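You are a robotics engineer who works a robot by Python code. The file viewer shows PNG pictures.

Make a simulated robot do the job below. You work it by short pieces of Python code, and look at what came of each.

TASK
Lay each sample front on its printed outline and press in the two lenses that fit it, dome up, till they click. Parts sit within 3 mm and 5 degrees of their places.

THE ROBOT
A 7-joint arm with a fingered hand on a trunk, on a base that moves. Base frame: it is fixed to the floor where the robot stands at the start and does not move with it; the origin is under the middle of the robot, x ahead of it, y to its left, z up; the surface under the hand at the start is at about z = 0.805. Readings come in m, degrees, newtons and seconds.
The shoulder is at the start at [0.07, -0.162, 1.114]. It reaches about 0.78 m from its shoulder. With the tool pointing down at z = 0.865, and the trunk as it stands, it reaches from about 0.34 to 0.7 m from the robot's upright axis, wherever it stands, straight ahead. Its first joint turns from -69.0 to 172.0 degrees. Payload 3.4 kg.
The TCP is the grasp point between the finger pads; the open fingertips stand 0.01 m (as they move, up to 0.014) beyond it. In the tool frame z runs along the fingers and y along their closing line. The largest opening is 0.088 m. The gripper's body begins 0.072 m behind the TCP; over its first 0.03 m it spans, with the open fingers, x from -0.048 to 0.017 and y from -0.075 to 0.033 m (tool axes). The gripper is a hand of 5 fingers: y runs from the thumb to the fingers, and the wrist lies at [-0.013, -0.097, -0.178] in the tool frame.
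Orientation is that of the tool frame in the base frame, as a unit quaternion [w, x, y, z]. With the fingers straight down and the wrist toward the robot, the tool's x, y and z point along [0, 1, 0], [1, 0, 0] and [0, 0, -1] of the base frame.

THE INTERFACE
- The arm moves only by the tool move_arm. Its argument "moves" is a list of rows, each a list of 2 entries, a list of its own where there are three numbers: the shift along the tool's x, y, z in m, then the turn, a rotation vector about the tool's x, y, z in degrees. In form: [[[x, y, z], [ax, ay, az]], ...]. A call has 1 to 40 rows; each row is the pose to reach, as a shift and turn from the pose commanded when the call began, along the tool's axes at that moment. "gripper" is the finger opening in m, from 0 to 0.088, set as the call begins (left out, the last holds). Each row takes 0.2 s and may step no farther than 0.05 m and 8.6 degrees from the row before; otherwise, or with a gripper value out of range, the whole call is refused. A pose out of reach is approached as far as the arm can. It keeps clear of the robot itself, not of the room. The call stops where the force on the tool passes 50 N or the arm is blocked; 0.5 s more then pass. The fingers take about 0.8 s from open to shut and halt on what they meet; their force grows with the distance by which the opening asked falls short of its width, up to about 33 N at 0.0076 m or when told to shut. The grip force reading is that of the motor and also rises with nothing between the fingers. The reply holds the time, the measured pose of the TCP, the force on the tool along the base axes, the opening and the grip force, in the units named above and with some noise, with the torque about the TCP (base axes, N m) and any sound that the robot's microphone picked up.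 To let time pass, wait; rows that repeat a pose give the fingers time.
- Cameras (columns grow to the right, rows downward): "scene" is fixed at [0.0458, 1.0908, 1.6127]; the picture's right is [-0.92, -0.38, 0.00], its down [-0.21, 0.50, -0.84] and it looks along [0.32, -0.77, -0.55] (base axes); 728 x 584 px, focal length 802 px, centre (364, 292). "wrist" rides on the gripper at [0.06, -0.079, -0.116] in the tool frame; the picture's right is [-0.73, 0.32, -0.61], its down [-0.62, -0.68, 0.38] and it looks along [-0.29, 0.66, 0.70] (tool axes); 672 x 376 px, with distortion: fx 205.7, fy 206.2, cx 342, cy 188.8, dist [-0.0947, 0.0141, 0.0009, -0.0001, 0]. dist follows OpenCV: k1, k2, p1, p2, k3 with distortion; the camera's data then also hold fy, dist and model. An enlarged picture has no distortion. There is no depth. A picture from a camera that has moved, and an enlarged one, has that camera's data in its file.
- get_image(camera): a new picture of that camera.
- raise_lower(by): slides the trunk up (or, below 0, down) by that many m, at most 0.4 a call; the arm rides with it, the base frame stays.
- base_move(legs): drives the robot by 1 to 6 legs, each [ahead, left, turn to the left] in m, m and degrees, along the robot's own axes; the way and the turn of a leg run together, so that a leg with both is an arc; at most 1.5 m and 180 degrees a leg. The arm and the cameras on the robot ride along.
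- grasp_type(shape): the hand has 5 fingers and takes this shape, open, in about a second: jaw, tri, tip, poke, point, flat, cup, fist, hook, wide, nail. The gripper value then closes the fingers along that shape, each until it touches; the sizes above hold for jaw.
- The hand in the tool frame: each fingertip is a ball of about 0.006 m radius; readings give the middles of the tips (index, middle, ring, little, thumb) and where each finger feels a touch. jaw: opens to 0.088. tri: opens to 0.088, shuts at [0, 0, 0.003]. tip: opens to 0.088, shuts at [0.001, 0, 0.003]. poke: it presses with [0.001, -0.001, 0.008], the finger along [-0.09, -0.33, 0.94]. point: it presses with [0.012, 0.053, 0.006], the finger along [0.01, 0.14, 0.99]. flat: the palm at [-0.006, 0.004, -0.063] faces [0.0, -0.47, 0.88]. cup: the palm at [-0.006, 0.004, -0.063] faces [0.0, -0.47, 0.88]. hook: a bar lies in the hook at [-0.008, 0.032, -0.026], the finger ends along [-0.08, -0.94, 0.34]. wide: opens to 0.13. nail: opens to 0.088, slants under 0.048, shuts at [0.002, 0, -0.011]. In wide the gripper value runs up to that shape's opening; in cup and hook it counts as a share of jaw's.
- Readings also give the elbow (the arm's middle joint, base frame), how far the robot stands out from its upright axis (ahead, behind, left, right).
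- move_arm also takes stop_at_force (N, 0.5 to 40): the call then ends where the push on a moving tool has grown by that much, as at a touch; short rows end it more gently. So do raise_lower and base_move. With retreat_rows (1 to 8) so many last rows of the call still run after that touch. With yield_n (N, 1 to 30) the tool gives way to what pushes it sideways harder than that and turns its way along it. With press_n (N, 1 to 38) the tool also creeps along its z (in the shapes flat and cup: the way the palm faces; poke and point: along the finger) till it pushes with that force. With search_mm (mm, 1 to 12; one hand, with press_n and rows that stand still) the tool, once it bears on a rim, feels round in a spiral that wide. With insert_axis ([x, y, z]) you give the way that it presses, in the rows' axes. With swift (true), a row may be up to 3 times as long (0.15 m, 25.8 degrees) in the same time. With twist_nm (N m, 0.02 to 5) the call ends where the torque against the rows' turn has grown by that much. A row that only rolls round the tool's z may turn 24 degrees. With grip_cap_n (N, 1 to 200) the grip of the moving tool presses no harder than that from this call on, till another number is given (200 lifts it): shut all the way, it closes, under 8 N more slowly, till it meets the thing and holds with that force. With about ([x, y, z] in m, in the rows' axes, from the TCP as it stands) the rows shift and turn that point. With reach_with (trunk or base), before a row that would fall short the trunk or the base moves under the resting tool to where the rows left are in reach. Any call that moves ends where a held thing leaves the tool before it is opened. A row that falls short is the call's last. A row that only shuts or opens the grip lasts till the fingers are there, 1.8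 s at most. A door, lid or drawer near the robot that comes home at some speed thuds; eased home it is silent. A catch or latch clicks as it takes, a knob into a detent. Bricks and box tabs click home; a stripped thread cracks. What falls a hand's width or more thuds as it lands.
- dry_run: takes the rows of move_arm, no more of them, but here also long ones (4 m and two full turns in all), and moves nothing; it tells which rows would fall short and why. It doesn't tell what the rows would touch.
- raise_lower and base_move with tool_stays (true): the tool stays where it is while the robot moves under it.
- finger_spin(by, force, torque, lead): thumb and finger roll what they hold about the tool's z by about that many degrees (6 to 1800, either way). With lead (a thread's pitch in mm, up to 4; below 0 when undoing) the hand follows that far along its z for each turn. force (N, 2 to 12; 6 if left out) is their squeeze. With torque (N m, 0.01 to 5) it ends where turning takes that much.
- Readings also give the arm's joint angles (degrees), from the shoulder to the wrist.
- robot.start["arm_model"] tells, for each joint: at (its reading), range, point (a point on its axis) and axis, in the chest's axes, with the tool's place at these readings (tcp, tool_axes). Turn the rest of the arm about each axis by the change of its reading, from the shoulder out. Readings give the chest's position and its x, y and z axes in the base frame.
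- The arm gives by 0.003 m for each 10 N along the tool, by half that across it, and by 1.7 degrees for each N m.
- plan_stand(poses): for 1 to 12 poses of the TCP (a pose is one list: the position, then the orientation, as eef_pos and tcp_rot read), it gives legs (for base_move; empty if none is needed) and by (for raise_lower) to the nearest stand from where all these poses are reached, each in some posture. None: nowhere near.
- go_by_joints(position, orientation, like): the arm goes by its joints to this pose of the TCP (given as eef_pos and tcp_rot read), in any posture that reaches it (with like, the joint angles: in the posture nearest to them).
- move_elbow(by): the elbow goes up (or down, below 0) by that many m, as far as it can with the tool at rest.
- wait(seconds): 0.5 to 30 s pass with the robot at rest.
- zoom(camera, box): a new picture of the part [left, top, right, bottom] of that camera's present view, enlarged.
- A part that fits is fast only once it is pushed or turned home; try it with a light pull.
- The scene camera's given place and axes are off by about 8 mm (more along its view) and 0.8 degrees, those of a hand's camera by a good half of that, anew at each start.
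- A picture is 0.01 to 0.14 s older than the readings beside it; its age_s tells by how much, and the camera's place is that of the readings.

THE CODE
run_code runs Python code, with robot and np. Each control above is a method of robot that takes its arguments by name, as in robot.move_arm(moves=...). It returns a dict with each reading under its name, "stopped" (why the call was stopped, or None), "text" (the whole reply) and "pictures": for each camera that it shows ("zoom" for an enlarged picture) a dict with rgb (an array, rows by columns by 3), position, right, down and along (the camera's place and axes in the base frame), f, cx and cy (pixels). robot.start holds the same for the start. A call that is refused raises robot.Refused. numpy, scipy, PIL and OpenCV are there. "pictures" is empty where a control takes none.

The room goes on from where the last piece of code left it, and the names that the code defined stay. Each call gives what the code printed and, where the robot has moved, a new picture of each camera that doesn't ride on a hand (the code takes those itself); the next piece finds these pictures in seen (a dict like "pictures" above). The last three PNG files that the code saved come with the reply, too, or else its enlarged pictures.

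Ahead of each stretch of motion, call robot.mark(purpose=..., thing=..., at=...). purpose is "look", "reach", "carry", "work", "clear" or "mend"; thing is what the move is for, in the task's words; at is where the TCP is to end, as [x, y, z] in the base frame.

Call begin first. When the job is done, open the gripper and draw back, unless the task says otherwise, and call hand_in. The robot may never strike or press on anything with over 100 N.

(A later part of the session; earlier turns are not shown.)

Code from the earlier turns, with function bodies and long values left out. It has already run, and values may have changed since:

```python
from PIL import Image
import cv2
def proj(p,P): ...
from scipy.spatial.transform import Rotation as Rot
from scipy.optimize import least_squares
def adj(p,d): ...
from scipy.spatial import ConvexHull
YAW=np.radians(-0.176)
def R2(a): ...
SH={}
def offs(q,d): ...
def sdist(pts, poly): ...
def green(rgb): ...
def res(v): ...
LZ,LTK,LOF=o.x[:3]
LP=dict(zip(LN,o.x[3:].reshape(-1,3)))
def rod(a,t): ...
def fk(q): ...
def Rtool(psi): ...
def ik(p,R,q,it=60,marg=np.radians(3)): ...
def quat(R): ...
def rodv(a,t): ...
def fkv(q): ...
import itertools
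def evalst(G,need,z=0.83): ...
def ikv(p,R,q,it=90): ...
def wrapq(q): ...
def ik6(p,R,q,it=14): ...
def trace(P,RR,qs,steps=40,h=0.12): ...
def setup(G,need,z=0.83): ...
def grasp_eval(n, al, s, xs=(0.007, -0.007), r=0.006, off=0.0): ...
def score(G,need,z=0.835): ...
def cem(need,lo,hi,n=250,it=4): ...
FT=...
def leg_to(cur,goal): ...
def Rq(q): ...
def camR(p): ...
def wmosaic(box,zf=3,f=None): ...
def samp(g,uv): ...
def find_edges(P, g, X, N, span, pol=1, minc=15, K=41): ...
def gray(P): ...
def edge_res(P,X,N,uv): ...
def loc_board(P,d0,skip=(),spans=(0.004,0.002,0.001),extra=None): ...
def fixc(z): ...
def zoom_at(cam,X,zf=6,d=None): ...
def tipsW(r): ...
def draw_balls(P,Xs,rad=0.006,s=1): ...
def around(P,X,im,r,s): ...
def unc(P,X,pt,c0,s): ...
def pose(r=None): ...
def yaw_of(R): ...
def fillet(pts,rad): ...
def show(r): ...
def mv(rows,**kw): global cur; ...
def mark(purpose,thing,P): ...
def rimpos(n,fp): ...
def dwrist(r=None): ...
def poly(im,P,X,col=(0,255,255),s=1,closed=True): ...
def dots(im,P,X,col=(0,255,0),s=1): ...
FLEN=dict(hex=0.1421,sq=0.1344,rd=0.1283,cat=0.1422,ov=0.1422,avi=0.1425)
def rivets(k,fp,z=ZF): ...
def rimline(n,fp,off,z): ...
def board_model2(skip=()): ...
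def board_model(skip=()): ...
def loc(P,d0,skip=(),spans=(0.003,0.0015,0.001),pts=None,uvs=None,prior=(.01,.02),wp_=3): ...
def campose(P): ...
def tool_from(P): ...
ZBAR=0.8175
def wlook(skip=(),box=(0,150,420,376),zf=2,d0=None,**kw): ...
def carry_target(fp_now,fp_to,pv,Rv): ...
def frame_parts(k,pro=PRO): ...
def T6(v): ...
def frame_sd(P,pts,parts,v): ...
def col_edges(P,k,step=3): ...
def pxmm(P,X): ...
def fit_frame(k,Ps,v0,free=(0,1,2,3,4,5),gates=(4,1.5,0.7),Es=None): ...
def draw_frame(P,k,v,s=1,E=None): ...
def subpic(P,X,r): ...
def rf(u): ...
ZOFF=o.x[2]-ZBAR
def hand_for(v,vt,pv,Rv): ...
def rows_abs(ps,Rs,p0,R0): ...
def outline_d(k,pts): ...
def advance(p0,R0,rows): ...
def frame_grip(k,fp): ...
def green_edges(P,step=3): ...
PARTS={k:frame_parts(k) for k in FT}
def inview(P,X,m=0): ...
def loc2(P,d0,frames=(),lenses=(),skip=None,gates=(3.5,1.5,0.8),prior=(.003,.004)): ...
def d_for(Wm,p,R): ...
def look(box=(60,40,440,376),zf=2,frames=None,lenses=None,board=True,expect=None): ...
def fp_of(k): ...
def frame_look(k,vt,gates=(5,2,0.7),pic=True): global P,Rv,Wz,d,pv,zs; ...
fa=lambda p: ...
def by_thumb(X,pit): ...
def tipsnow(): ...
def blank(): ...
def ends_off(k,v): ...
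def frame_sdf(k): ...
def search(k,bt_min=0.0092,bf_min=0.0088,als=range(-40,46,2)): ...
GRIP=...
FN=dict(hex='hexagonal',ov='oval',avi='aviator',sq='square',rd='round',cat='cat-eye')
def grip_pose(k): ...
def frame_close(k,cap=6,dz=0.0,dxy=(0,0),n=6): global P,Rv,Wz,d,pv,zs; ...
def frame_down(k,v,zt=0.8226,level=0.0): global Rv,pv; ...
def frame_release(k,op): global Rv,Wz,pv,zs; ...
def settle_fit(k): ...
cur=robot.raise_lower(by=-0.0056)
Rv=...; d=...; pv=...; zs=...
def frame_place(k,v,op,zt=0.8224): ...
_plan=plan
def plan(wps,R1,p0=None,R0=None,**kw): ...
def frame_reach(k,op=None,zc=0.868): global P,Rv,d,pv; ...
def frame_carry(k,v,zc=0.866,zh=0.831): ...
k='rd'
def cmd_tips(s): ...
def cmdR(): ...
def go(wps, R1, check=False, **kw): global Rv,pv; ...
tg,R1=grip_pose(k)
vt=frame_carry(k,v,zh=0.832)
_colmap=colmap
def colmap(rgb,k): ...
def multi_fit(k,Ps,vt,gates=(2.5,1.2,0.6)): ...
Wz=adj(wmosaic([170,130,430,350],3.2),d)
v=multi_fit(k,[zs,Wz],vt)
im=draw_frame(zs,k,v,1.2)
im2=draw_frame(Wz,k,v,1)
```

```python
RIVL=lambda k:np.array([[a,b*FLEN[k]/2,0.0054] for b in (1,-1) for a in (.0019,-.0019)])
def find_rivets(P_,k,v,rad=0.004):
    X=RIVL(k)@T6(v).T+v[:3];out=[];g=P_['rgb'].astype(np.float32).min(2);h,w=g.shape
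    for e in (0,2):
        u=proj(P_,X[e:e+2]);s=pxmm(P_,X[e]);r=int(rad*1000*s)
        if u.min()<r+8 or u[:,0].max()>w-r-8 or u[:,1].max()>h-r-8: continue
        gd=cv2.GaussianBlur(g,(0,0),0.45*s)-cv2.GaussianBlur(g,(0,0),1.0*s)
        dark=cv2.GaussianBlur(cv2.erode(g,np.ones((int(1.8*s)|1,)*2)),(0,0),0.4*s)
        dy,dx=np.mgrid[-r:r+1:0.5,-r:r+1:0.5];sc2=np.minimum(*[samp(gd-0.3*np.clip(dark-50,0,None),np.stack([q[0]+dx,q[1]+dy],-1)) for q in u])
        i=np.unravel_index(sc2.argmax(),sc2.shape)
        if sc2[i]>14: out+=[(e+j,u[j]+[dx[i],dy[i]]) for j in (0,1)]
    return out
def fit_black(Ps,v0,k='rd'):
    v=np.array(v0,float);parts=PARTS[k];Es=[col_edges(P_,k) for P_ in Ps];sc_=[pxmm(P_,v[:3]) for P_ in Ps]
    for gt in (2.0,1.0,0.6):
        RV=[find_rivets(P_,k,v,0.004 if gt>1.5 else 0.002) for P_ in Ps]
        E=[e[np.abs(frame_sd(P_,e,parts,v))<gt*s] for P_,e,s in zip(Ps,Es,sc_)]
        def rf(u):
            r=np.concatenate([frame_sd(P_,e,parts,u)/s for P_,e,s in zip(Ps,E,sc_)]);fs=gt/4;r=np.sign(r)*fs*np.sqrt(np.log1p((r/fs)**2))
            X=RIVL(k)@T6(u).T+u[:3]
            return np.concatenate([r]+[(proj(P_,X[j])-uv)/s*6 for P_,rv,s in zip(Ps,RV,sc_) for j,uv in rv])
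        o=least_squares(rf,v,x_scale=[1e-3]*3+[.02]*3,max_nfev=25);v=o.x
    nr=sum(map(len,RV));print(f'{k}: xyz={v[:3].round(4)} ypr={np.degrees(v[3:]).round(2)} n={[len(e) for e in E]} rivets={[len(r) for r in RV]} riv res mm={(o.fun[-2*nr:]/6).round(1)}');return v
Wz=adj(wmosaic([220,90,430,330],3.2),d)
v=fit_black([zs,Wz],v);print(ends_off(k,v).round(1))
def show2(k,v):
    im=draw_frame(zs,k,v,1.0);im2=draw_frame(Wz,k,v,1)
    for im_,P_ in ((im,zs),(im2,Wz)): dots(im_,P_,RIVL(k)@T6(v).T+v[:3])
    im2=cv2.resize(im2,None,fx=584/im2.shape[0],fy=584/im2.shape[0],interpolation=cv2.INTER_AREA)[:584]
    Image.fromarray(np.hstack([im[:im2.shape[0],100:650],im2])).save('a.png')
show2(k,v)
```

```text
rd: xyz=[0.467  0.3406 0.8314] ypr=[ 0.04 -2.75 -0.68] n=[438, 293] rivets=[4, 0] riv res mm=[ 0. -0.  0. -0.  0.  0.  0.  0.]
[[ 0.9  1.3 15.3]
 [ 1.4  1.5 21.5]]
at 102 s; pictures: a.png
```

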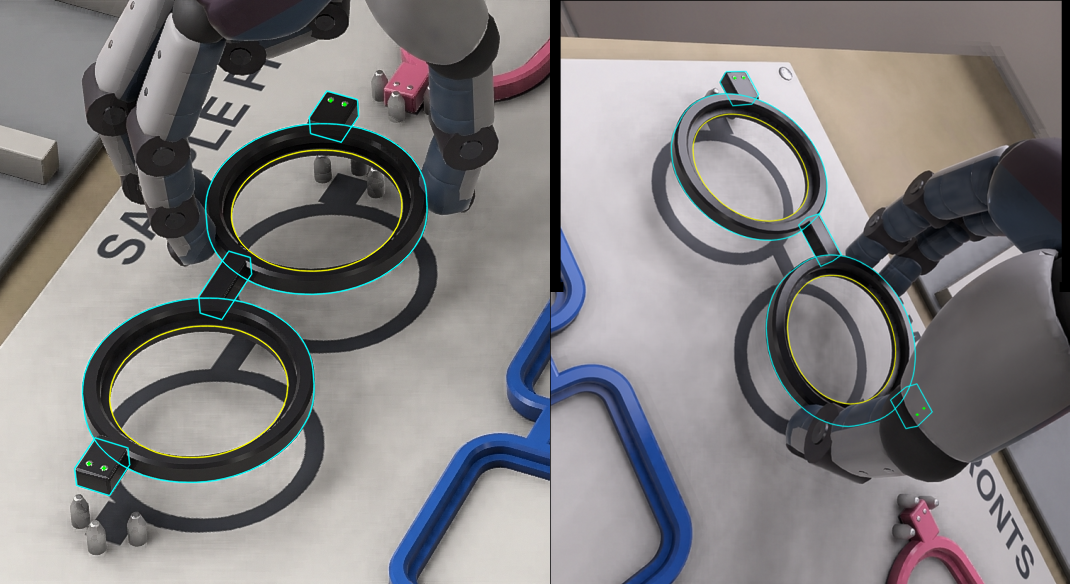

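```python
vt=frame_down(k,v,zt=0.8230)
if vt is not None:
    P,d,pv,Rv=look(box=(80,100,480,376),expect=(pv,Rv),frames=['sq','ov','hex'])
    zs=zoom_at('scene',vt[:3]+[-0.009,0,0.002]);Wz=adj(wmosaic([220,90,430,330],3.2),d)
    v=fit_black([zs,Wz],vt);eo=ends_off(k,v);print(eo.round(1));show2(k,v)
    if np.abs(eo[:,:2]).max()<1.5 and eo[:,2].max()<7.4:
        frame_release(k,0.066)
```

```text
t=103.3 map p=[0.458  0.3059 0.8202] yaw=30.77 tilt=[ 2.97 -0.11] F=[0.0, 0.4, 0.0] gap=0.0484 gf=5.8 stopped=None
   tips [[8.3, 30.0, 4.4], [-7.8, 30.3, 2.8], [-0.1, -30.9, 3.3]] q [95.4, 18.3, -119.8, 95.2, 48.3, -47.2, 86.9]
   > touch: [[0.0078, 0.0259, 0.0032], [-0.0065, 0.0263, 0.0034], -, -, [0.0007, -0.0268, 0.0027]]
   > joints allow a turn about the tool's z of: [100.0, -30.0]
vision p=[0.4565 0.3057 0.8232] yaw=30.66 tilt=[ 2.93 -0.05] n=[752, 157, 429] e=0.41 minus reading [-1.5 -0.2  3.1] minus expected [-0.1 -1.   0.2]
rd: xyz=[0.4661 0.3383 0.817 ] ypr=[-0.46 -1.34 -2.15] n=[407, 325] rivets=[4, 0] riv res mm=[0.1 0.  0.1 0.  0.1 0.1 0.1 0.1]
[[ 0.5 -1.   2.5]
 [-0.2 -1.   5.4]]
t=104.4 map p=[0.458  0.3059 0.8202] yaw=30.77 tilt=[ 2.97 -0.11] F=[0.1, 0.7, 0.5] gap=0.0673 gf=0.0 stopped=None
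   tips [[7.4, 39.0, 4.5], [-7.0, 38.6, 3.0], [-0.6, -39.8, 2.2]] q [95.4, 18.3, -119.8, 95.2, 48.3, -47.2, 86.9]
   > mean force: [0.15, 0.22, 0.1]
   > joints allow a turn about the tool's z of: [100.0, -30.0]
rd: xyz=[0.4655 0.3393 0.8125] yaw,roll,pitch=[-0.4  -0.11 -0.4 ] n=[585, 384] med=0.11mm
[[-0.2  0.1 -0.6]
 [-0.7  0.1 -0.4]]
at 104 s; pictures: scene, a.png
```

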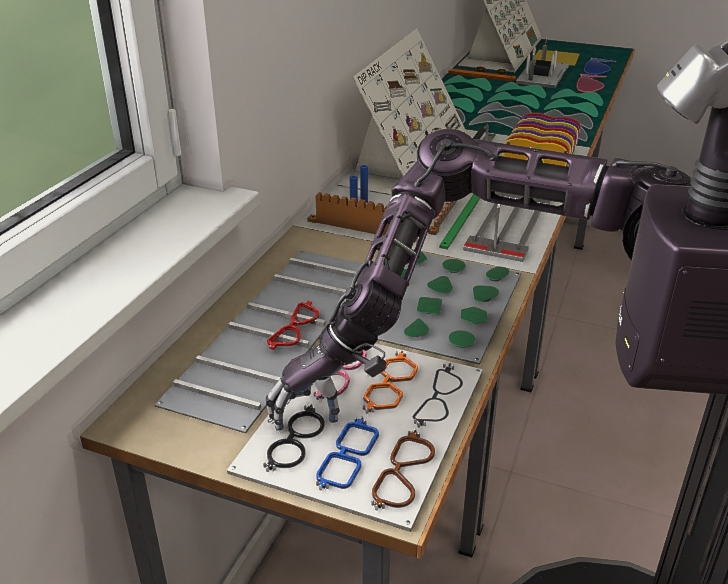

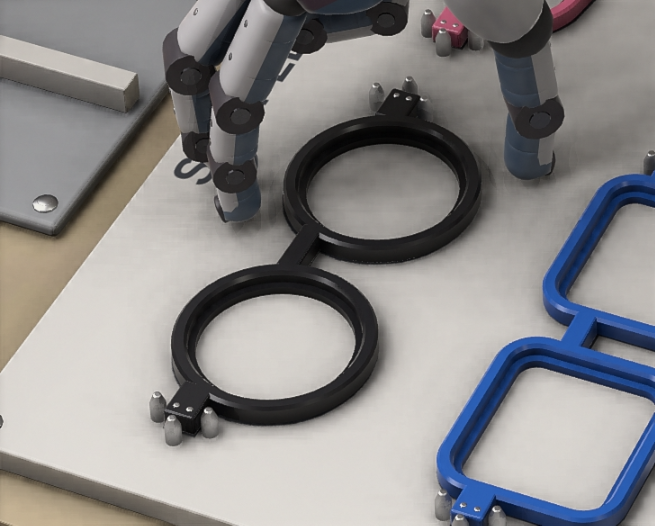

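```python
settle_fit('rd')
c3=search('cat',als=[36]);o_=c3[0];GRIP['cat']=(36.0,o_[9],o_[10]);print(GRIP['cat'])
needB=[(0.291,0.14,36),(0.2946,0.135,10),(0.295,0.206,-10),(0.294,0.298,0),(0.294,0.382,0),(0.375,0.373,0),(0.456,0.371,15),(0.456,0.307,10),(0.4655,0.023,-20),(0.381,0.025,-14),(0.303,0.024,15),(0.302,-0.051,15),(0.3035,-0.128,18),(0.298,-0.204,-25),(0.465,-0.2,-20),(0.465,-0.126,19),(0.383,-0.2,0),(0.385,-0.124,-25)]
G=np.array(list(itertools.product([-0.21,-0.19,-0.17,-0.15],[0.22,0.25,0.28,0.31],[-5,0,5,10],[-0.011])))
s=score(G,needB,z=0.845)[0]
for i in np.argsort(-s.min(1))[:10]:print(G[i],s[i].round(0))
k='cat';frame_reach(k,op=0.060)
```

```text
rd: xyz=[0.4652 0.3398 0.813 ] yaw,roll,pitch=[-0.36  0.    0.  ] n=[592] med=0.15mm
   off target mm [-0.7  0.5]
cat
  cost 31 al 36 y0 -28 normals [  9.   9. -23.] lever 23 dfing 3.3 bar 15.8,12.4 pin 36 width 48 [[-35.0, -49.0], [10.0, -7.0], [15.0, -21.0]]
  cost 47 al 36 y0 40 normals [  3.   8. -43.] lever 32 dfing 6.9 bar 11.9,18.1 pin 11 width 53 [[-33.0, 21.0], [18.0, 66.0], [21.0, 51.0]]
  cost 60 al 36 y0 -20 normals [ 25. -36. -14.] lever 16 dfing 2.4 bar 9.4,19.3 pin 41 width 49 [[-38.0, -43.0], [8.0, -1.0], [14.0, -14.0]]
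  cost 66 al 36 y0 32 normals [  3. -21. -47.] lever 26 dfing 12.6 bar 17.6,9.0 pin 17 width 50 [[-30.0, 15.0], [21.0, 61.0], [19.0, 42.0]]
(36.0, array([-0.01136579, -0.0315708 ]), np.float64(0.04824999999999973))
[-0.19   0.25   0.    -0.011] [27. 23. 15. 19. 15. 19. 17. 28. 29. 25. 29. 37. 43. 33. 29. 26. 42. 30.]
[-0.17   0.28   0.    -0.011] [23. 18. 14. 17. 18. 23. 26. 31. 29. 25. 27. 36. 43. 35. 31. 29. 42. 32.]
[-0.15   0.31  -5.    -0.011] [23. 17. 14. 17. 17. 22. 26. 31. 31. 28. 28. 39. 42. 38. 18. 13. 41. 34.]
[-0.19   0.25   5.    -0.011] [24. 20. 13. 17. 17. 23. 26. 31. 28. 25. 27. 34. 43. 33. 38. 36. 43. 29.]
[-0.21   0.22  10.    -0.011] [26. 22. 13. 17. 18. 22. 24. 31. 27. 24. 27. 33. 44. 32. 40. 38. 43. 29.]
[-0.21   0.25  10.    -0.011] [26. 21. 13. 16. 18. 21. 31. 32. 29. 24. 29. 37. 44. 37. 28. 25. 43. 30.]
[-0.21   0.22   5.    -0.011] [29. 24. 15. 19. 16. 19. 13. 27. 28. 25. 29. 35. 43. 31. 35. 32. 42. 30.]
[-0.15   0.25   0.    -0.011] [18. 14. 13. 17. 13. 18. 23. 31. 26. 22. 20. 28. 41. 32. 40. 40. 43. 29.]
[-0.15   0.28  -5.    -0.011] [22. 17. 13. 17. 14. 17. 21. 30. 28. 25. 25. 34. 43. 35. 38. 35. 42. 31.]
[-0.17   0.22   5.    -0.011] [19. 15. 12. 16. 14. 19. 23. 31. 26. 20. 20. 26. 38. 30. 39. 41. 43. 26.]
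t=107.2 map p=[0.5758 0.0662 0.825 ] yaw=35.84 tilt=[ 0.25 -0.51] F=[-0.5, 0.4, -0.2] gap=0.0625 gf=0.0 stopped=None
   tips [[7.1, 35.6, 3.5], [-6.9, 36.7, 2.6], [-0.7, -36.4, 2.9]] q [94.9, 48.1, -120.1, 80.5, 86.8, -27.9, 16.9]
   > joints allow a turn about the tool's z of: [0.0, 0.0]
vision p=[0.5717 0.065  0.8283] yaw=35.71 tilt=[-0.02 -0.46] n=[561, 281, 329] e=0.42 minus reading [-4.1 -1.2  3.4] minus expected [-1.3  1.3 -0.5]
   to go [ 1.3 -1.3 -4. ]
tips in frame coords [[12.1, -3.7, 6.5], [21.2, -14.4, 7.5], [-41.7, -52.2, 6.7]] [0.09153311 0.0808076  0.04317572]
at 107 s; pictures: scene, a.png
```

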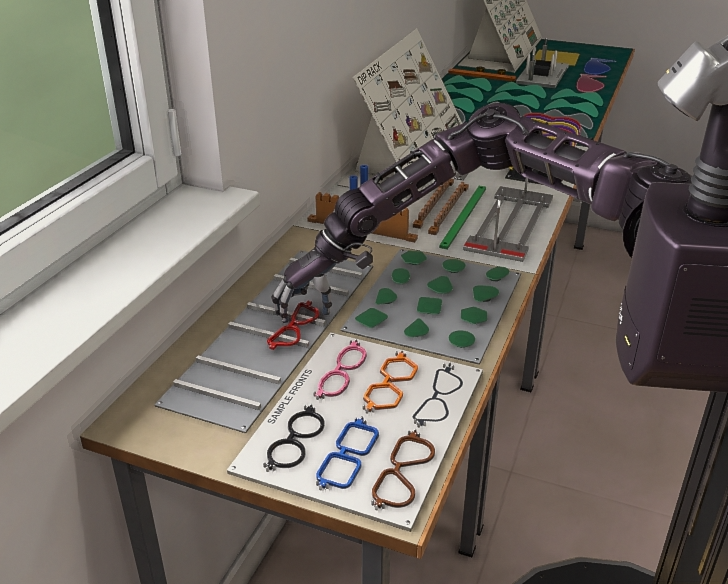

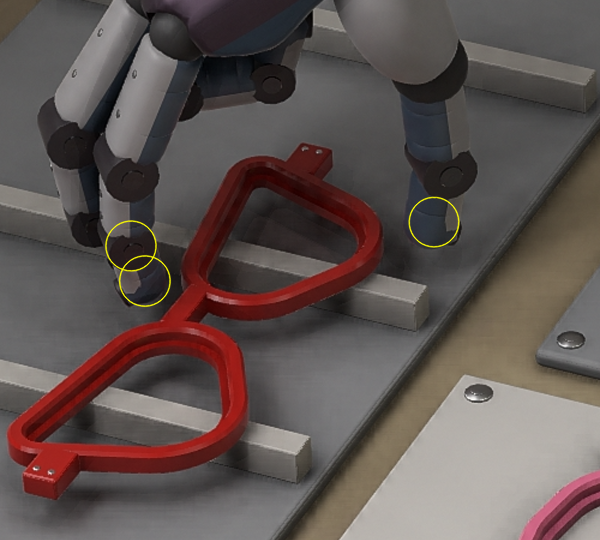

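```python
v=frame_close(k,6,dxy=(0.0004,-0.0003))
Image.fromarray(draw_frame(zs,k,v,1.2)[100:640,150:750]).save('a.png')
```

```text
t=108.9 map p=[0.5756 0.0624 0.8218] yaw=35.90 tilt=[ 0.82 -0.16] F=[0.5, 0.4, 0.1] gap=0.0444 gf=6.1 stopped=None
   tips [[9.1, 26.6, 2.9], [-6.7, 23.5, 2.7], [-0.4, -31.2, 2.7]] q [94.0, 48.2, -119.6, 79.7, 88.3, -27.4, 15.2]
   > mean force: [-0.05, 0.29, 0.11]
   > touch: [[0.008, 0.0219, 0.0026], [-0.0061, 0.0204, 0.0029], -, -, [-0.0007, -0.0276, 0.0036]]
   > joints allow a turn about the tool's z of: [0.0, 0.0]
vision p=[0.5724 0.0618 0.8259] yaw=35.79 tilt=[0.25 0.23] n=[401, 311] e=0.39 minus reading [-3.2 -0.6  4.1] minus expected [-0.9 -1.6  1.6]
cat: xyz=[0.5815 0.0944 0.8184] yaw,roll,pitch=[ 2.7  -0.16 -0.54] n=[491, 483] med=0.21mm
tips in frame coords [[6.8, -9.9, 4.5], [12.8, -24.8, 4.6], [-36.5, -49.4, 5.0]]
at 109 s; pictures: scene, a.png
```

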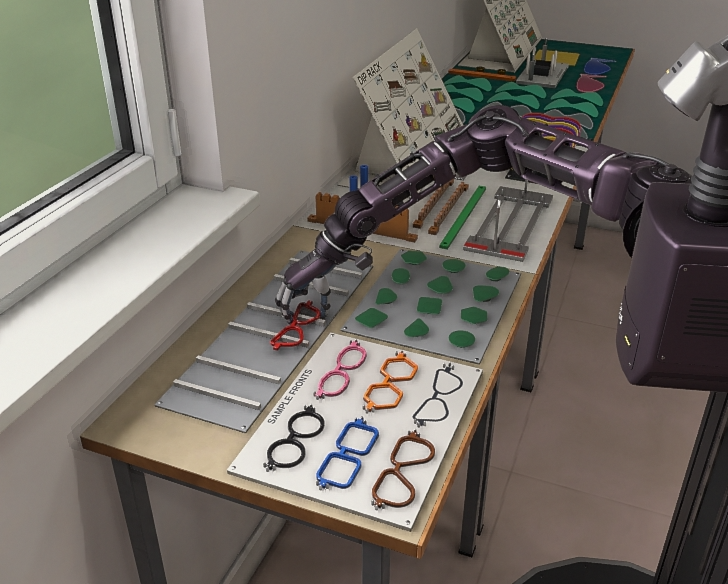

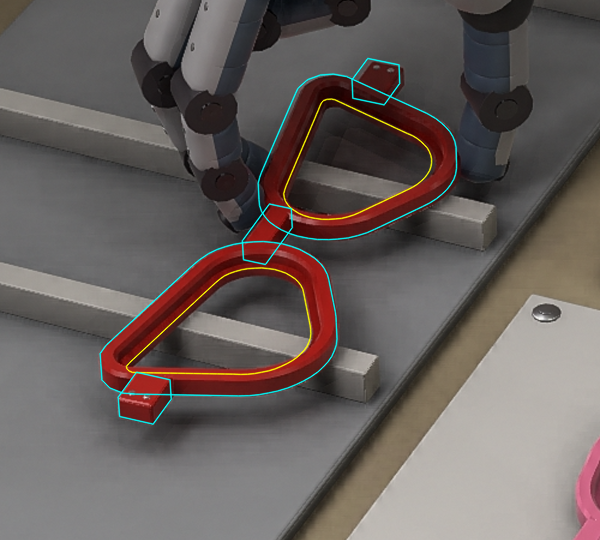

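```python
T=pv+np.array(cur['fingertips'])@Rv.T
za=zoom_at('scene',T[4]);wb=zoom_at('wrist',T[4],5,d)
a_=np.hstack([around(za,T[0],draw_balls(za,T[[0,1,4]],s=3.5),230,3.5),around(za,T[4],draw_balls(za,T[[0,1,4]],s=3.5),230,3.5),around(wb,T[4],draw_balls(wb,T[[4]],s=2),230,2)])
Image.fromarray((255*(a_/255)**0.65).astype(np.uint8)).save('a.png')
```

```text
at 109 s; pictures: a.png
```

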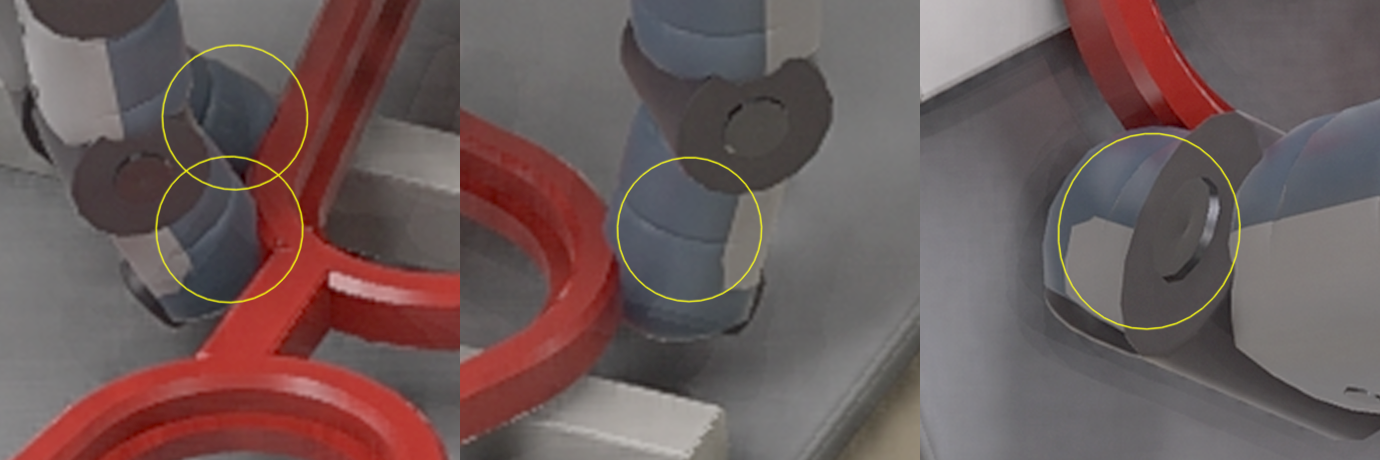

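```python
pv=pv+[0.0008,0.0012,-0.0018]
v,E=fit_frame(k,[zs],np.r_[v[:2],ZBAR+ZOFF,v[3],0,0],free=(0,1,3),gates=(2,1,0.6))
inh=(Rv.T@(v[:3]-pv),Rv.T@T6(v))
mark('carry',FN[k]+' sample front',[0.291,0.139,0.823])
rows=_plan([pv+[0,0,0.045]],Rv,p0=pv,R0=Rv,v0=0.004,acc=0.007,v1=0.006);mv(rows);pv,Rv=advance(pv,Rv,rows)
if cur['stopped'] is None:
    t_=cur['clock'];cur=robot.base_move(legs=[leg_to(cur['robot x, y, heading'],(-0.18,0.265,0))]);show(cur);print(cur['robot x, y, heading'],cur['chest position'])
    pv,Rv=pose();pv=pv+[-0.0015,0,0.0026]
    P,d,pv,Rv=look(box=(20,60,440,376),expect=(pv,Rv),frames=['hex','ov','sq'])
    def v_from(p,R): 
        e=Rot.from_matrix(R@inh[1]).as_euler('zyx');return np.r_[p+R@inh[0],e[0],e[2],e[1]]
    vt=v_from(pv,Rv);zs=zoom_at('scene',vt[:3]+[-0.009,0,0.002]);Wz=adj(wmosaic([220,90,430,330],3.2),d)
    v,E=fit_frame(k,[zs,Wz],vt,gates=(6,3,1.5,0.7));show2(k,v)
```

```text
cat: xyz=[0.5807 0.0947 0.8185] yaw,roll,pitch=[2.2 0.  0. ] n=[510] med=0.10mm
t=110.3 map p=[0.5753 0.0626 0.8688] yaw=35.90 tilt=[ 0.77 -0.26] F=[-1.2, -0.5, 0.0] gap=0.0426 gf=5.7 stopped=None
   tips [[7.8, 26.8, 4.7], [-6.7, 23.5, 2.7], [0.0, -32.2, 2.5]] q [99.1, 50.6, -117.4, 83.0, 89.8, -33.6, 14.4]
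   > touch: [[0.0083, 0.0235, 0.0024], [-0.0052, 0.0191, 0.0037], -, -, [-0.0007, -0.0267, 0.0019]]
   > joints allow a turn about the tool's z of: [0.0, 0.0]
t=112.1 map p=[0.4201 0.0209 0.8672] yaw=20.62 tilt=[ 0.57 -0.39] F=[-1.0, 0.8, 0.0] gap=0.0425 gf=5.8 stopped=None
   tips [[7.8, 26.8, 4.7], [-6.7, 23.5, 2.7], [0.0, -32.2, 2.5]] q [100.4, 50.0, -119.6, 82.9, 91.0, -32.6, 14.3]
   > touch: [[0.0085, 0.0228, 0.0024], [-0.0046, 0.0191, 0.0036], -, -, [-0.001, -0.0274, 0.0017]]
[-0.1797, 0.2667, -0.4] [-0.1786, 0.2666, 1.1048]
vision p=[0.4187 0.0228 0.8694] yaw=20.68 tilt=[ 0.7  -0.48] n=[424, 247, 25, 58, 25, 87, 110, 101, 416] e=0.35 minus reading [-1.4  1.9  2.2] minus expected [ 0.1  1.9 -0.4]
cat: xyz=[0.4337 0.0515 0.8634] yaw,roll,pitch=[-12.32  -2.34  -0.64] n=[572, 621] med=0.10mm
at 112 s; pictures: scene, a.png
```

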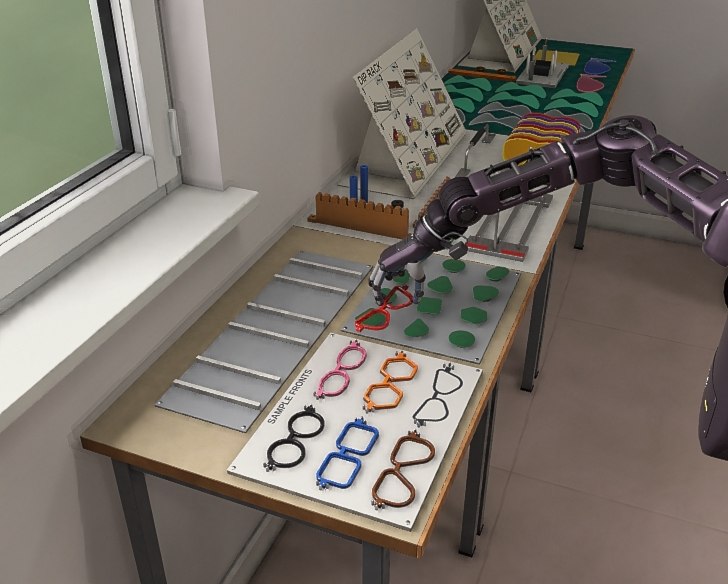

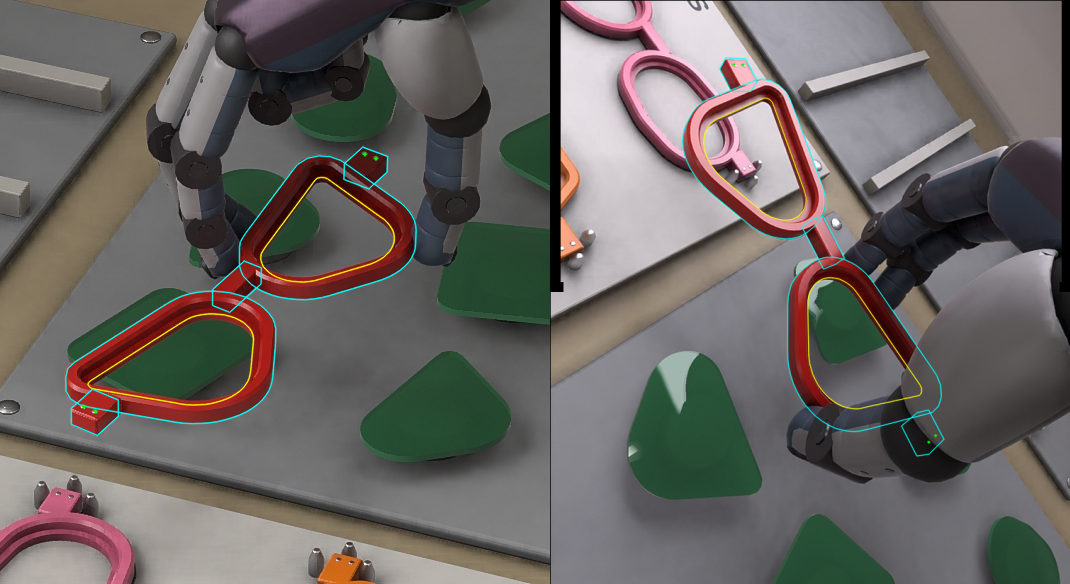

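```python
vt=v.copy();vt[:2]=FT[k][:2];vt[2]=0.830;vt[3]=YAW;vt[4]=0
p1,R1=hand_for(v,vt,pv,Rv)
if go([[p1[0],p1[1],0.862],p1],R1,check=True,v0=0.007,acc=0.010,rad=0.03,rot=(0.0,0.85)) is not None:
    v=frame_look(k,vt,gates=(6,3,1.5,0.7));print(ends_off(k,v).round(1).tolist())
```

```text
t=114.3 map p=[0.2953 0.1382 0.8318] yaw=33.13 tilt=[3.34 0.15] F=[0.1, -0.4, 0.8] gap=0.0426 gf=5.7 stopped=None
   tips [[7.8, 26.8, 4.7], [-6.7, 23.5, 2.7], [0.1, -31.4, 2.8]] q [95.0, 54.2, -118.0, 116.9, 52.1, -35.5, 50.6]
   > touch: [[0.0086, 0.0227, 0.0027], [-0.0052, 0.0194, 0.0033], -, -, [-0.0009, -0.0267, 0.0019]]
   > joints allow a turn about the tool's z of: [150.0, -10.0]
vision p=[0.2947 0.1392 0.8347] yaw=32.92 tilt=[3.28 0.02] n=[92, 51, 32, 16, 67, 42, 70, 463] e=0.27 minus reading [-0.6  1.   2.9] minus expected [ 1.  -0.1 -0.2]
cat: xyz=[0.3031 0.1707 0.8298] yaw,roll,pitch=[ 0.26  0.02 -1.03] n=[594, 472] med=0.09mm
   off target mm [ 0.8 -0. ]
[[0.3, -0.0, 16.8], [1.3, -0.0, 16.7]]
at 114 s; pictures: scene, a.png
```

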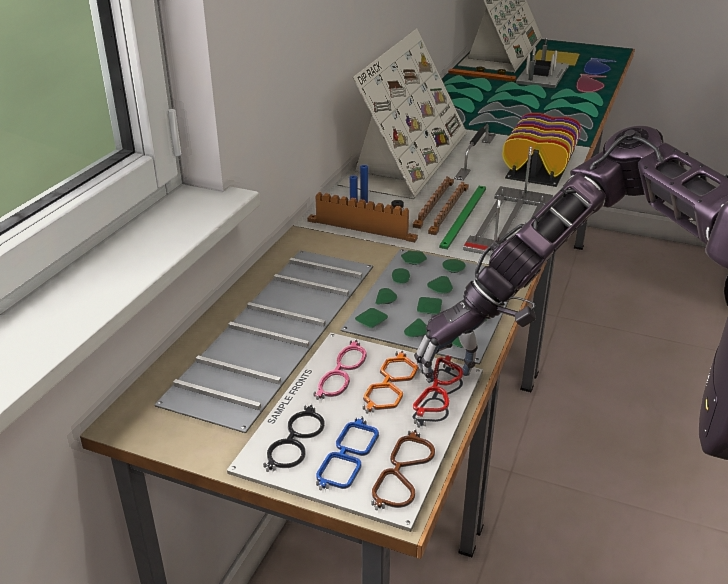

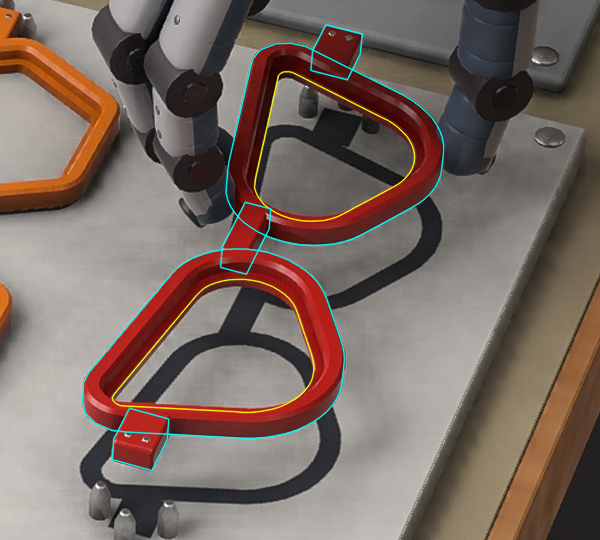

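```python
print(frame_place(k,v,0.058,zt=0.8230))
```

```text
t=115.3 map p=[0.2936 0.1384 0.822 ] yaw=32.36 tilt=[ 2.97 -0.07] F=[-0.3, -0.6, 1.7] gap=0.0428 gf=6.5 stopped=None
   tips [[6.6, 27.5, 3.5], [-6.7, 23.5, 2.7], [0.9, -32.7, 2.2]] q [92.8, 54.0, -117.4, 116.8, 48.9, -36.0, 52.6]
   > touch: [[0.0064, 0.0235, 0.0028], [-0.0051, 0.0193, 0.0035], -, -, [-0.0001, -0.0275, 0.0018]]
   > joints allow a turn about the tool's z of: [150.0, -10.0]
vision p=[0.2934 0.1388 0.8246] yaw=32.46 tilt=[ 2.88 -0.18] n=[82, 59, 68, 36, 73, 356] e=0.27 minus reading [-0.2  0.4  2.7] minus expected [-0.3 -0.4  1.6]
cat: xyz=[0.3029 0.1699 0.8206] yaw,roll,pitch=[-2.39  0.11 -0.92] n=[607, 464] med=0.10mm
   off target mm [ 0.6 -0.9]
[[3.3, -0.9, 7.8], [-2.2, -0.8, 7.4]]
False
at 115 s; pictures: scene, a.png
```

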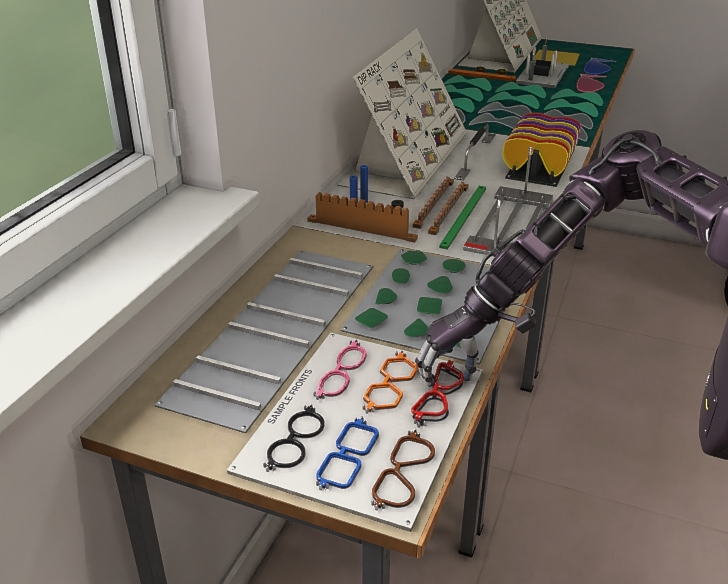

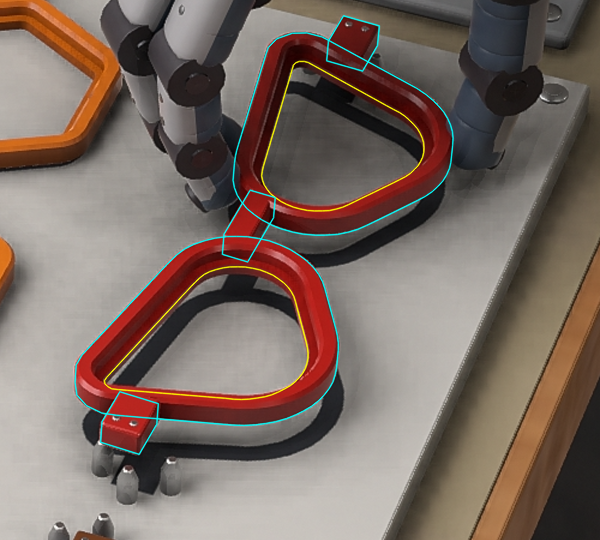

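```python
mark('mend',FN[k]+' sample front',[0.294,0.139,0.823])
va=v.copy();va[:2]=FT[k][:2];va[3]=YAW;va[4]=0
pa,Ra=hand_for(v,va,pv,Rv)
ps_=[pv+[0,0,0.003],pa+[0,0,0.003],pa+[0,0,0.003],pa+[0,0,0.001],np.r_[pa[:2],0.8228],np.r_[pa[:2],0.8222]]
rows=rows_abs(ps_,[Rv]+[Ra]*5,pv,Rv);mv(rows);va[2]+=0.8222-pv[2];pv,Rv=advance(pv,Rv,rows)
v=frame_look(k,va,gates=(3,1.5,0.7));eo=ends_off(k,v);print(eo.round(1).tolist())
if np.abs(eo[:,:2]).max()<1.5 and eo[:,2].max()<7.0: frame_release(k,0.058)
```

```text
t=116.6 map p=[0.2915 0.1384 0.82  ] yaw=31.85 tilt=[ 2.97 -0.08] F=[-0.3, -0.5, 2.6] gap=0.044 gf=5.9 stopped=None
   tips [[6.8, 26.5, 2.5], [-6.7, 23.5, 2.7], [-0.4, -31.9, 3.2]] q [92.1, 54.2, -116.9, 117.1, 47.9, -36.5, 53.7]
   > touch: [[0.0068, 0.0229, 0.003], [-0.0048, 0.0194, 0.0033], -, -, [-0.0016, -0.0282, 0.005]]
   > joints allow a turn about the tool's z of: [150.0, -10.0]
vision p=[0.2922 0.1388 0.8226] yaw=31.90 tilt=[ 2.91 -0.19] n=[82, 61, 54, 32, 75, 309] e=0.29 minus reading [0.7 0.4 2.5] minus expected [-0.2 -0.1  0.4]
cat: xyz=[0.3037 0.1684 0.8253] yaw,roll,pitch=[-2.43 -4.9  -5.71] n=[151, 179] med=0.15mm
   off target mm [ 1.4 -2.3]
[[4.2, -2.6, 6.5], [-1.4, -2.0, 18.0]]
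at 117 s; pictures: scene, a.png
```

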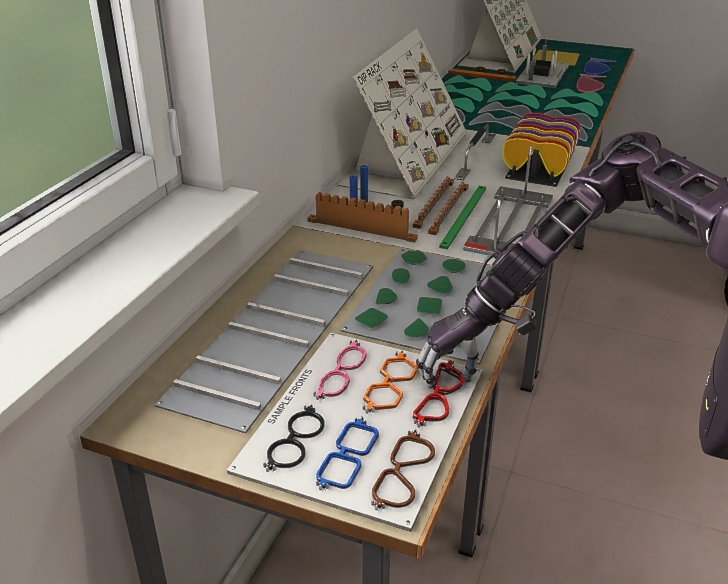

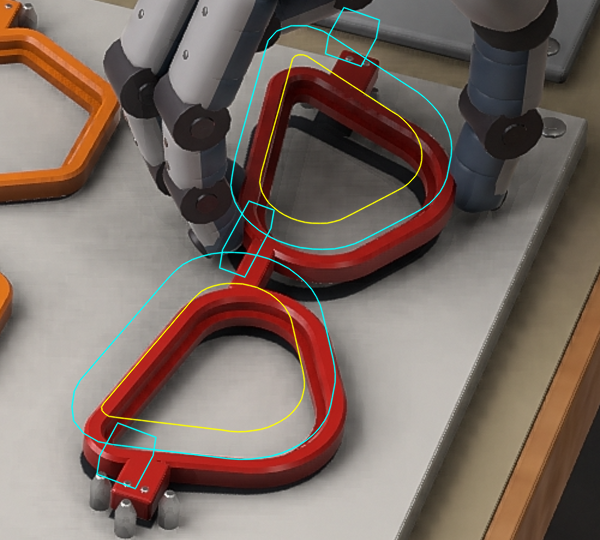

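```python
v=multi_fit(k,[zs,Wz],np.r_[FT[k][:2],0.816,YAW,-0.03,0],gates=(4,2,0.7));eo=ends_off(k,v);print(eo.round(1).tolist());show2(k,v)
```

```text
cat: xyz=[0.3013 0.1696 0.8168] yaw,roll,pitch=[-1.39 -3.13 -3.14] n=[553, 465] med=0.08mm
[[0.5, -1.3, -0.0], [-2.6, -1.0, 7.5]]
at 117 s; pictures: a.png
```

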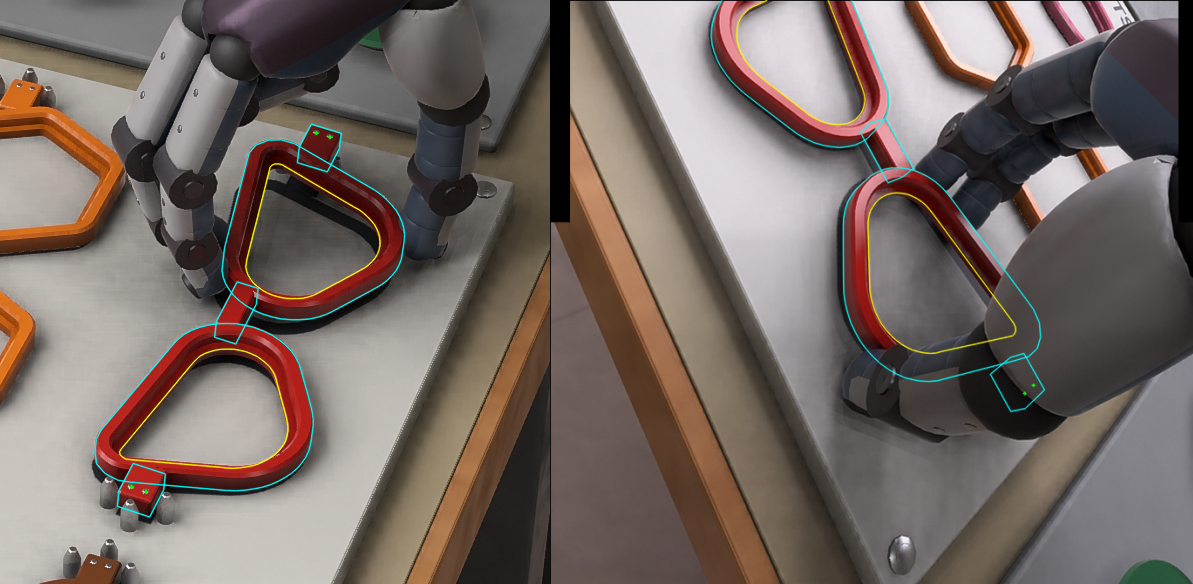

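```python
Le=np.array([0,FLEN[k]/2,0])@T6(v).T+v[:3];D=rod([0,0,1],np.radians(1.25))
pa=Le+D@(pv-Le)+[-0.0002,0.0011,0];Ra=D@Rv
ps_=[pv+[0.0005,0.0003,0.002],pa+[0,0,0.002],pa+[0,0,0.002],pa+[0,0,0.0005],pa+[0,0,0.0002]]
rows=rows_abs(ps_,[Rv]+[Ra]*4,pv,Rv);mv(rows);pv,Rv=advance(pv,Rv,rows)
vt=np.r_[FT[k][:2],0.8158,YAW,np.radians(-2.3),np.radians(-2)]
v=frame_look(k,vt,gates=(3,1.5,0.7));eo=ends_off(k,v);print(eo.round(1).tolist())
if np.abs(eo[:,:2]).max()<1.5 and eo[:,2].max()<7.0: frame_release(k,0.058)
```

```text
t=118.8 map p=[0.2961 0.1402 0.8194] yaw=32.87 tilt=[2.88 0.26] F=[-0.6, 0.3, 2.7] gap=0.0427 gf=6.3 stopped=None
   tips [[6.8, 26.5, 2.5], [-6.7, 23.5, 2.7], [-0.4, -31.9, 3.2]] q [94.1, 53.1, -119.2, 115.9, 49.7, -34.6, 52.5]
   > touch: [[0.0081, 0.0227, 0.0037], [-0.005, 0.0186, 0.0026], -, -, [-0.0006, -0.0314, 0.0051]]
   > joints allow a turn about the tool's z of: [150.0, -10.0]
vision p=[0.2946 0.1401 0.8222] yaw=32.99 tilt=[2.88 0.13] n=[81, 56, 61, 30, 68, 327] e=0.27 minus reading [-1.5 -0.1  2.8] minus expected [ 0.4  0.5 -0.5]
cat: xyz=[0.3025 0.1713 0.8173] yaw,roll,pitch=[ 0.58 -0.53 -1.59] n=[589, 480] med=0.09mm
   off target mm [0.2 0.6]
[[-0.7, 0.5, 3.6], [1.2, 0.6, 5.0]]
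t=120.1 map p=[0.2966 0.1404 0.8192] yaw=33.13 tilt=[2.98 0.21] F=[1.6, -0.1, 2.4] gap=0.0632 gf=0.1 stopped=None
   tips [[7.6, 34.5, 2.5], [-7.3, 35.0, 3.1], [0.1, -40.1, 3.2]] q [94.0, 53.1, -119.2, 115.9, 49.6, -34.6, 52.4]
   > mean force: [0.67, 0.27, 2.82]
   > touch: [-, -, -, -, [-0.0019, -0.0448, 0.0086]]
   > joints allow a turn about the tool's z of: [150.0, -10.0]
cat: xyz=[0.3029 0.1711 0.8125] yaw,roll,pitch=[-0.25  0.13 -0.24] n=[565, 468] med=0.11mm
[[ 0.7  0.4 -0.4]
 [ 0.5  0.4 -0.7]]
at 120 s; pictures: scene, a.png
```

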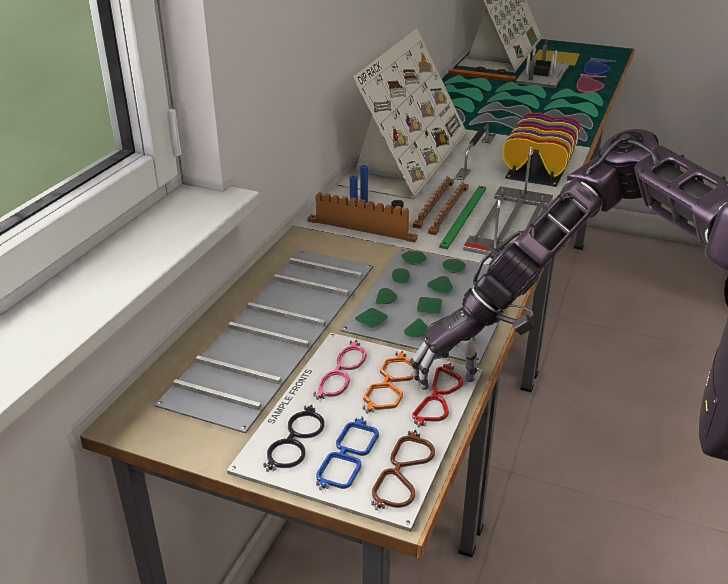

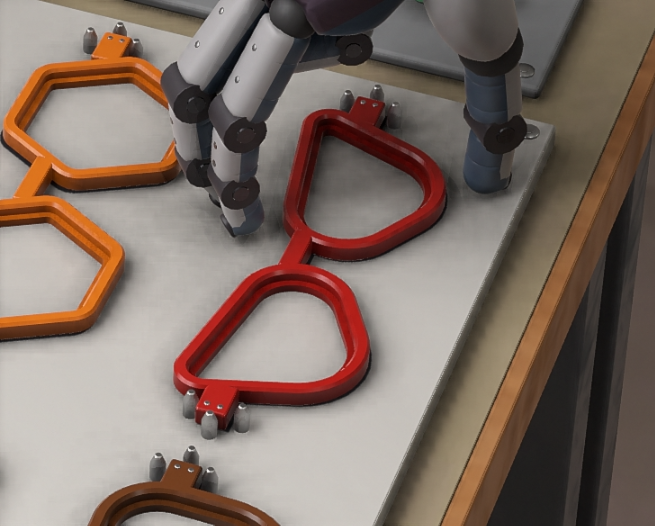

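```python
def tiltR(v): return Rot.from_rotvec([v[4],v[5],0]).as_matrix()@rod([0,0,1],v[3])
def lens_pts(n,v,step=2):
    q=offs(SH[n],LOF)[::step];X=np.vstack([np.c_[q,np.full(len(q),s_*LTK/2)] for s_ in (-1,1)]);return X@tiltR(v).T+v[:3]
def fit_lens(n,Ps,v0,free=(0,1,2,3,4,5),gates=(4,2,1,0.5),quiet=False):
    v=np.array(v0,float);free=[f for f in free if not(f==3 and n[:2]=='rd')];Es=[green_edges(P_,2) for P_ in Ps];sc_=[pxmm(P_,v[:3]) for P_ in Ps]
    for gt in gates:
        E=[e[np.abs(sdist(e,proj(P_,lens_pts(n,v))))<gt*s] if len(e) else e for P_,e,s in zip(Ps,Es,sc_)]
        def rf(u):
            w=v.copy();w[free]=u;X=lens_pts(n,w);r=np.concatenate([sdist(e,proj(P_,X))/s for P_,e,s in zip(Ps,E,sc_) if len(e)]);fs=gt/4
            return np.r_[np.sign(r)*fs*np.sqrt(np.log1p((r/fs)**2)),(w[4:]-v0[4:])*3]
        o=least_squares(rf,v[free],x_scale=np.array([1e-3]*3+[.03]*3)[free],max_nfev=25);v[free]=o.x
    if not quiet: print(f'lens {n}: xyz={v[:3].round(4)} yaw,tilt={np.degrees(v[3:]).round(1)} n={[len(e) for e in E]} med={np.median(np.abs(o.fun)):.2f}mm')
    return v
def seat(n): 
    fp=fp_of(n[:-1]);return np.r_[rimpos(n,fp),fp[2]]
def draw_lens(P_,n,v,s=1,sn=None):
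    im=cv2.resize(P_['rgb'],None,fx=s,fy=s,interpolation=cv2.INTER_CUBIC);uv=(proj(P_,lens_pts(n,v))+0.5)*s-0.5;hh=ConvexHull(uv)
    cv2.polylines(im,[np.round(uv[hh.vertices]*16).astype(np.int32)],True,(0,255,255),1,cv2.LINE_AA,4)
    if sn: poly(im,P_,rimline(sn,fp_of(sn[:-1]),0.0015,0.818),(255,255,0),s)
    return im
def showl(n,v,sn=None,name='a.png',r=190):
    a_=around(zs,v[:3],draw_lens(zs,n,v,1.5,sn),r+20,1.5)[20:-20];b_=around(Wz,v[:3],draw_lens(Wz,n,v,1.0,sn),r,1.0)
    Image.fromarray((255*(np.hstack([a_,b_])/255)**0.8).astype(np.uint8)).save(name)
LG={'catL':(-10,0),'catR':(10,0),'aviL':(-2,0.004),'aviR':(2,-0.004),'ovL':(0,0),'ovR':(0,0),'sqL':(0,0),'sqR':(0,0),'hexL':(0,0),'hexR':(0,0),'rdL':(10,0),'rdR':(15,0)}
ZL=0.8230
def lens_grip(n):
    al,s=LG[n];o=grasp_eval(n,np.radians(al),s,off=LOF);a=(o[0][0]+(o[1][0]+o[2][0])/2)/2;w=(o[1][0]+o[2][0])/2-o[0][0]-0.012
    ps=LP[n][2]+np.radians(al);return np.r_[LP[n][:2]+R2(ps)@[a,s],ZL],Rtool(ps)@rod([1,0,0],np.radians(-0.6)),w
LNAME=lambda n:FN[n[:-1]]+' lens'
def lens_reach(n,op=None,zc=0.858,first=()):
    global pv,Rv,P,d
    tg,R1,w=lens_grip(n);mark('reach',LNAME(n),tg)
    kw={} if op is None else dict(gripper=float(op))
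    if go([[pv[0],pv[1],zc],[tg[0],tg[1],zc],tg+[0,0,0.003]],R1,check=True,v0=0.008,acc=0.011,v1=0.003,rad=0.03,rot=(0.1,0.85),**kw) is None: return False
    P,d,pv,Rv=look(box=(20,60,460,376),expect=(pv,Rv));print('   width',round(w,4),'to go',((tg-pv)*1000).round(1));return True
settle_fit('cat')
n='rdR';lens_reach(n)
T=pv+np.array(cur['fingertips'])@Rv.T
zs=zoom_at('scene',pv+[0,0,-0.005]);Image.fromarray(draw_balls(zs,T[[0,1,4]],s=1.5)[200:650,250:850]).save('a.png')
```

```text
cat: xyz=[0.3028 0.1718 0.813 ] yaw,roll,pitch=[-0.18  0.    0.  ] n=[563] med=0.10mm
   off target mm [0.5 1.1]
t=122.2 map p=[0.301  0.0222 0.8226] yaw=14.70 tilt=[ 0.22 -0.46] F=[-1.0, -0.3, 0.4] gap=0.0595 gf=0.2 stopped=None
   tips [[7.6, 34.5, 2.5], [-8.1, 35.3, 2.8], [-0.1, -35.8, 3.1]] q [96.2, 66.9, -120.7, 114.8, 48.2, -38.6, 55.0]
   > joints allow a turn about the tool's z of: [130.0, -10.0]
vision p=[0.3003 0.0243 0.8245] yaw=14.72 tilt=[ 0.19 -0.6 ] n=[170, 132, 246, 20, 10, 24, 72, 65, 80, 55] e=0.38 minus reading [-0.7  2.1  1.9] minus expected [-1.8  0.8 -1.5]
   width 0.0432 to go [ 1.8 -0.8 -1.5]
at 122 s; pictures: scene, a.png
```

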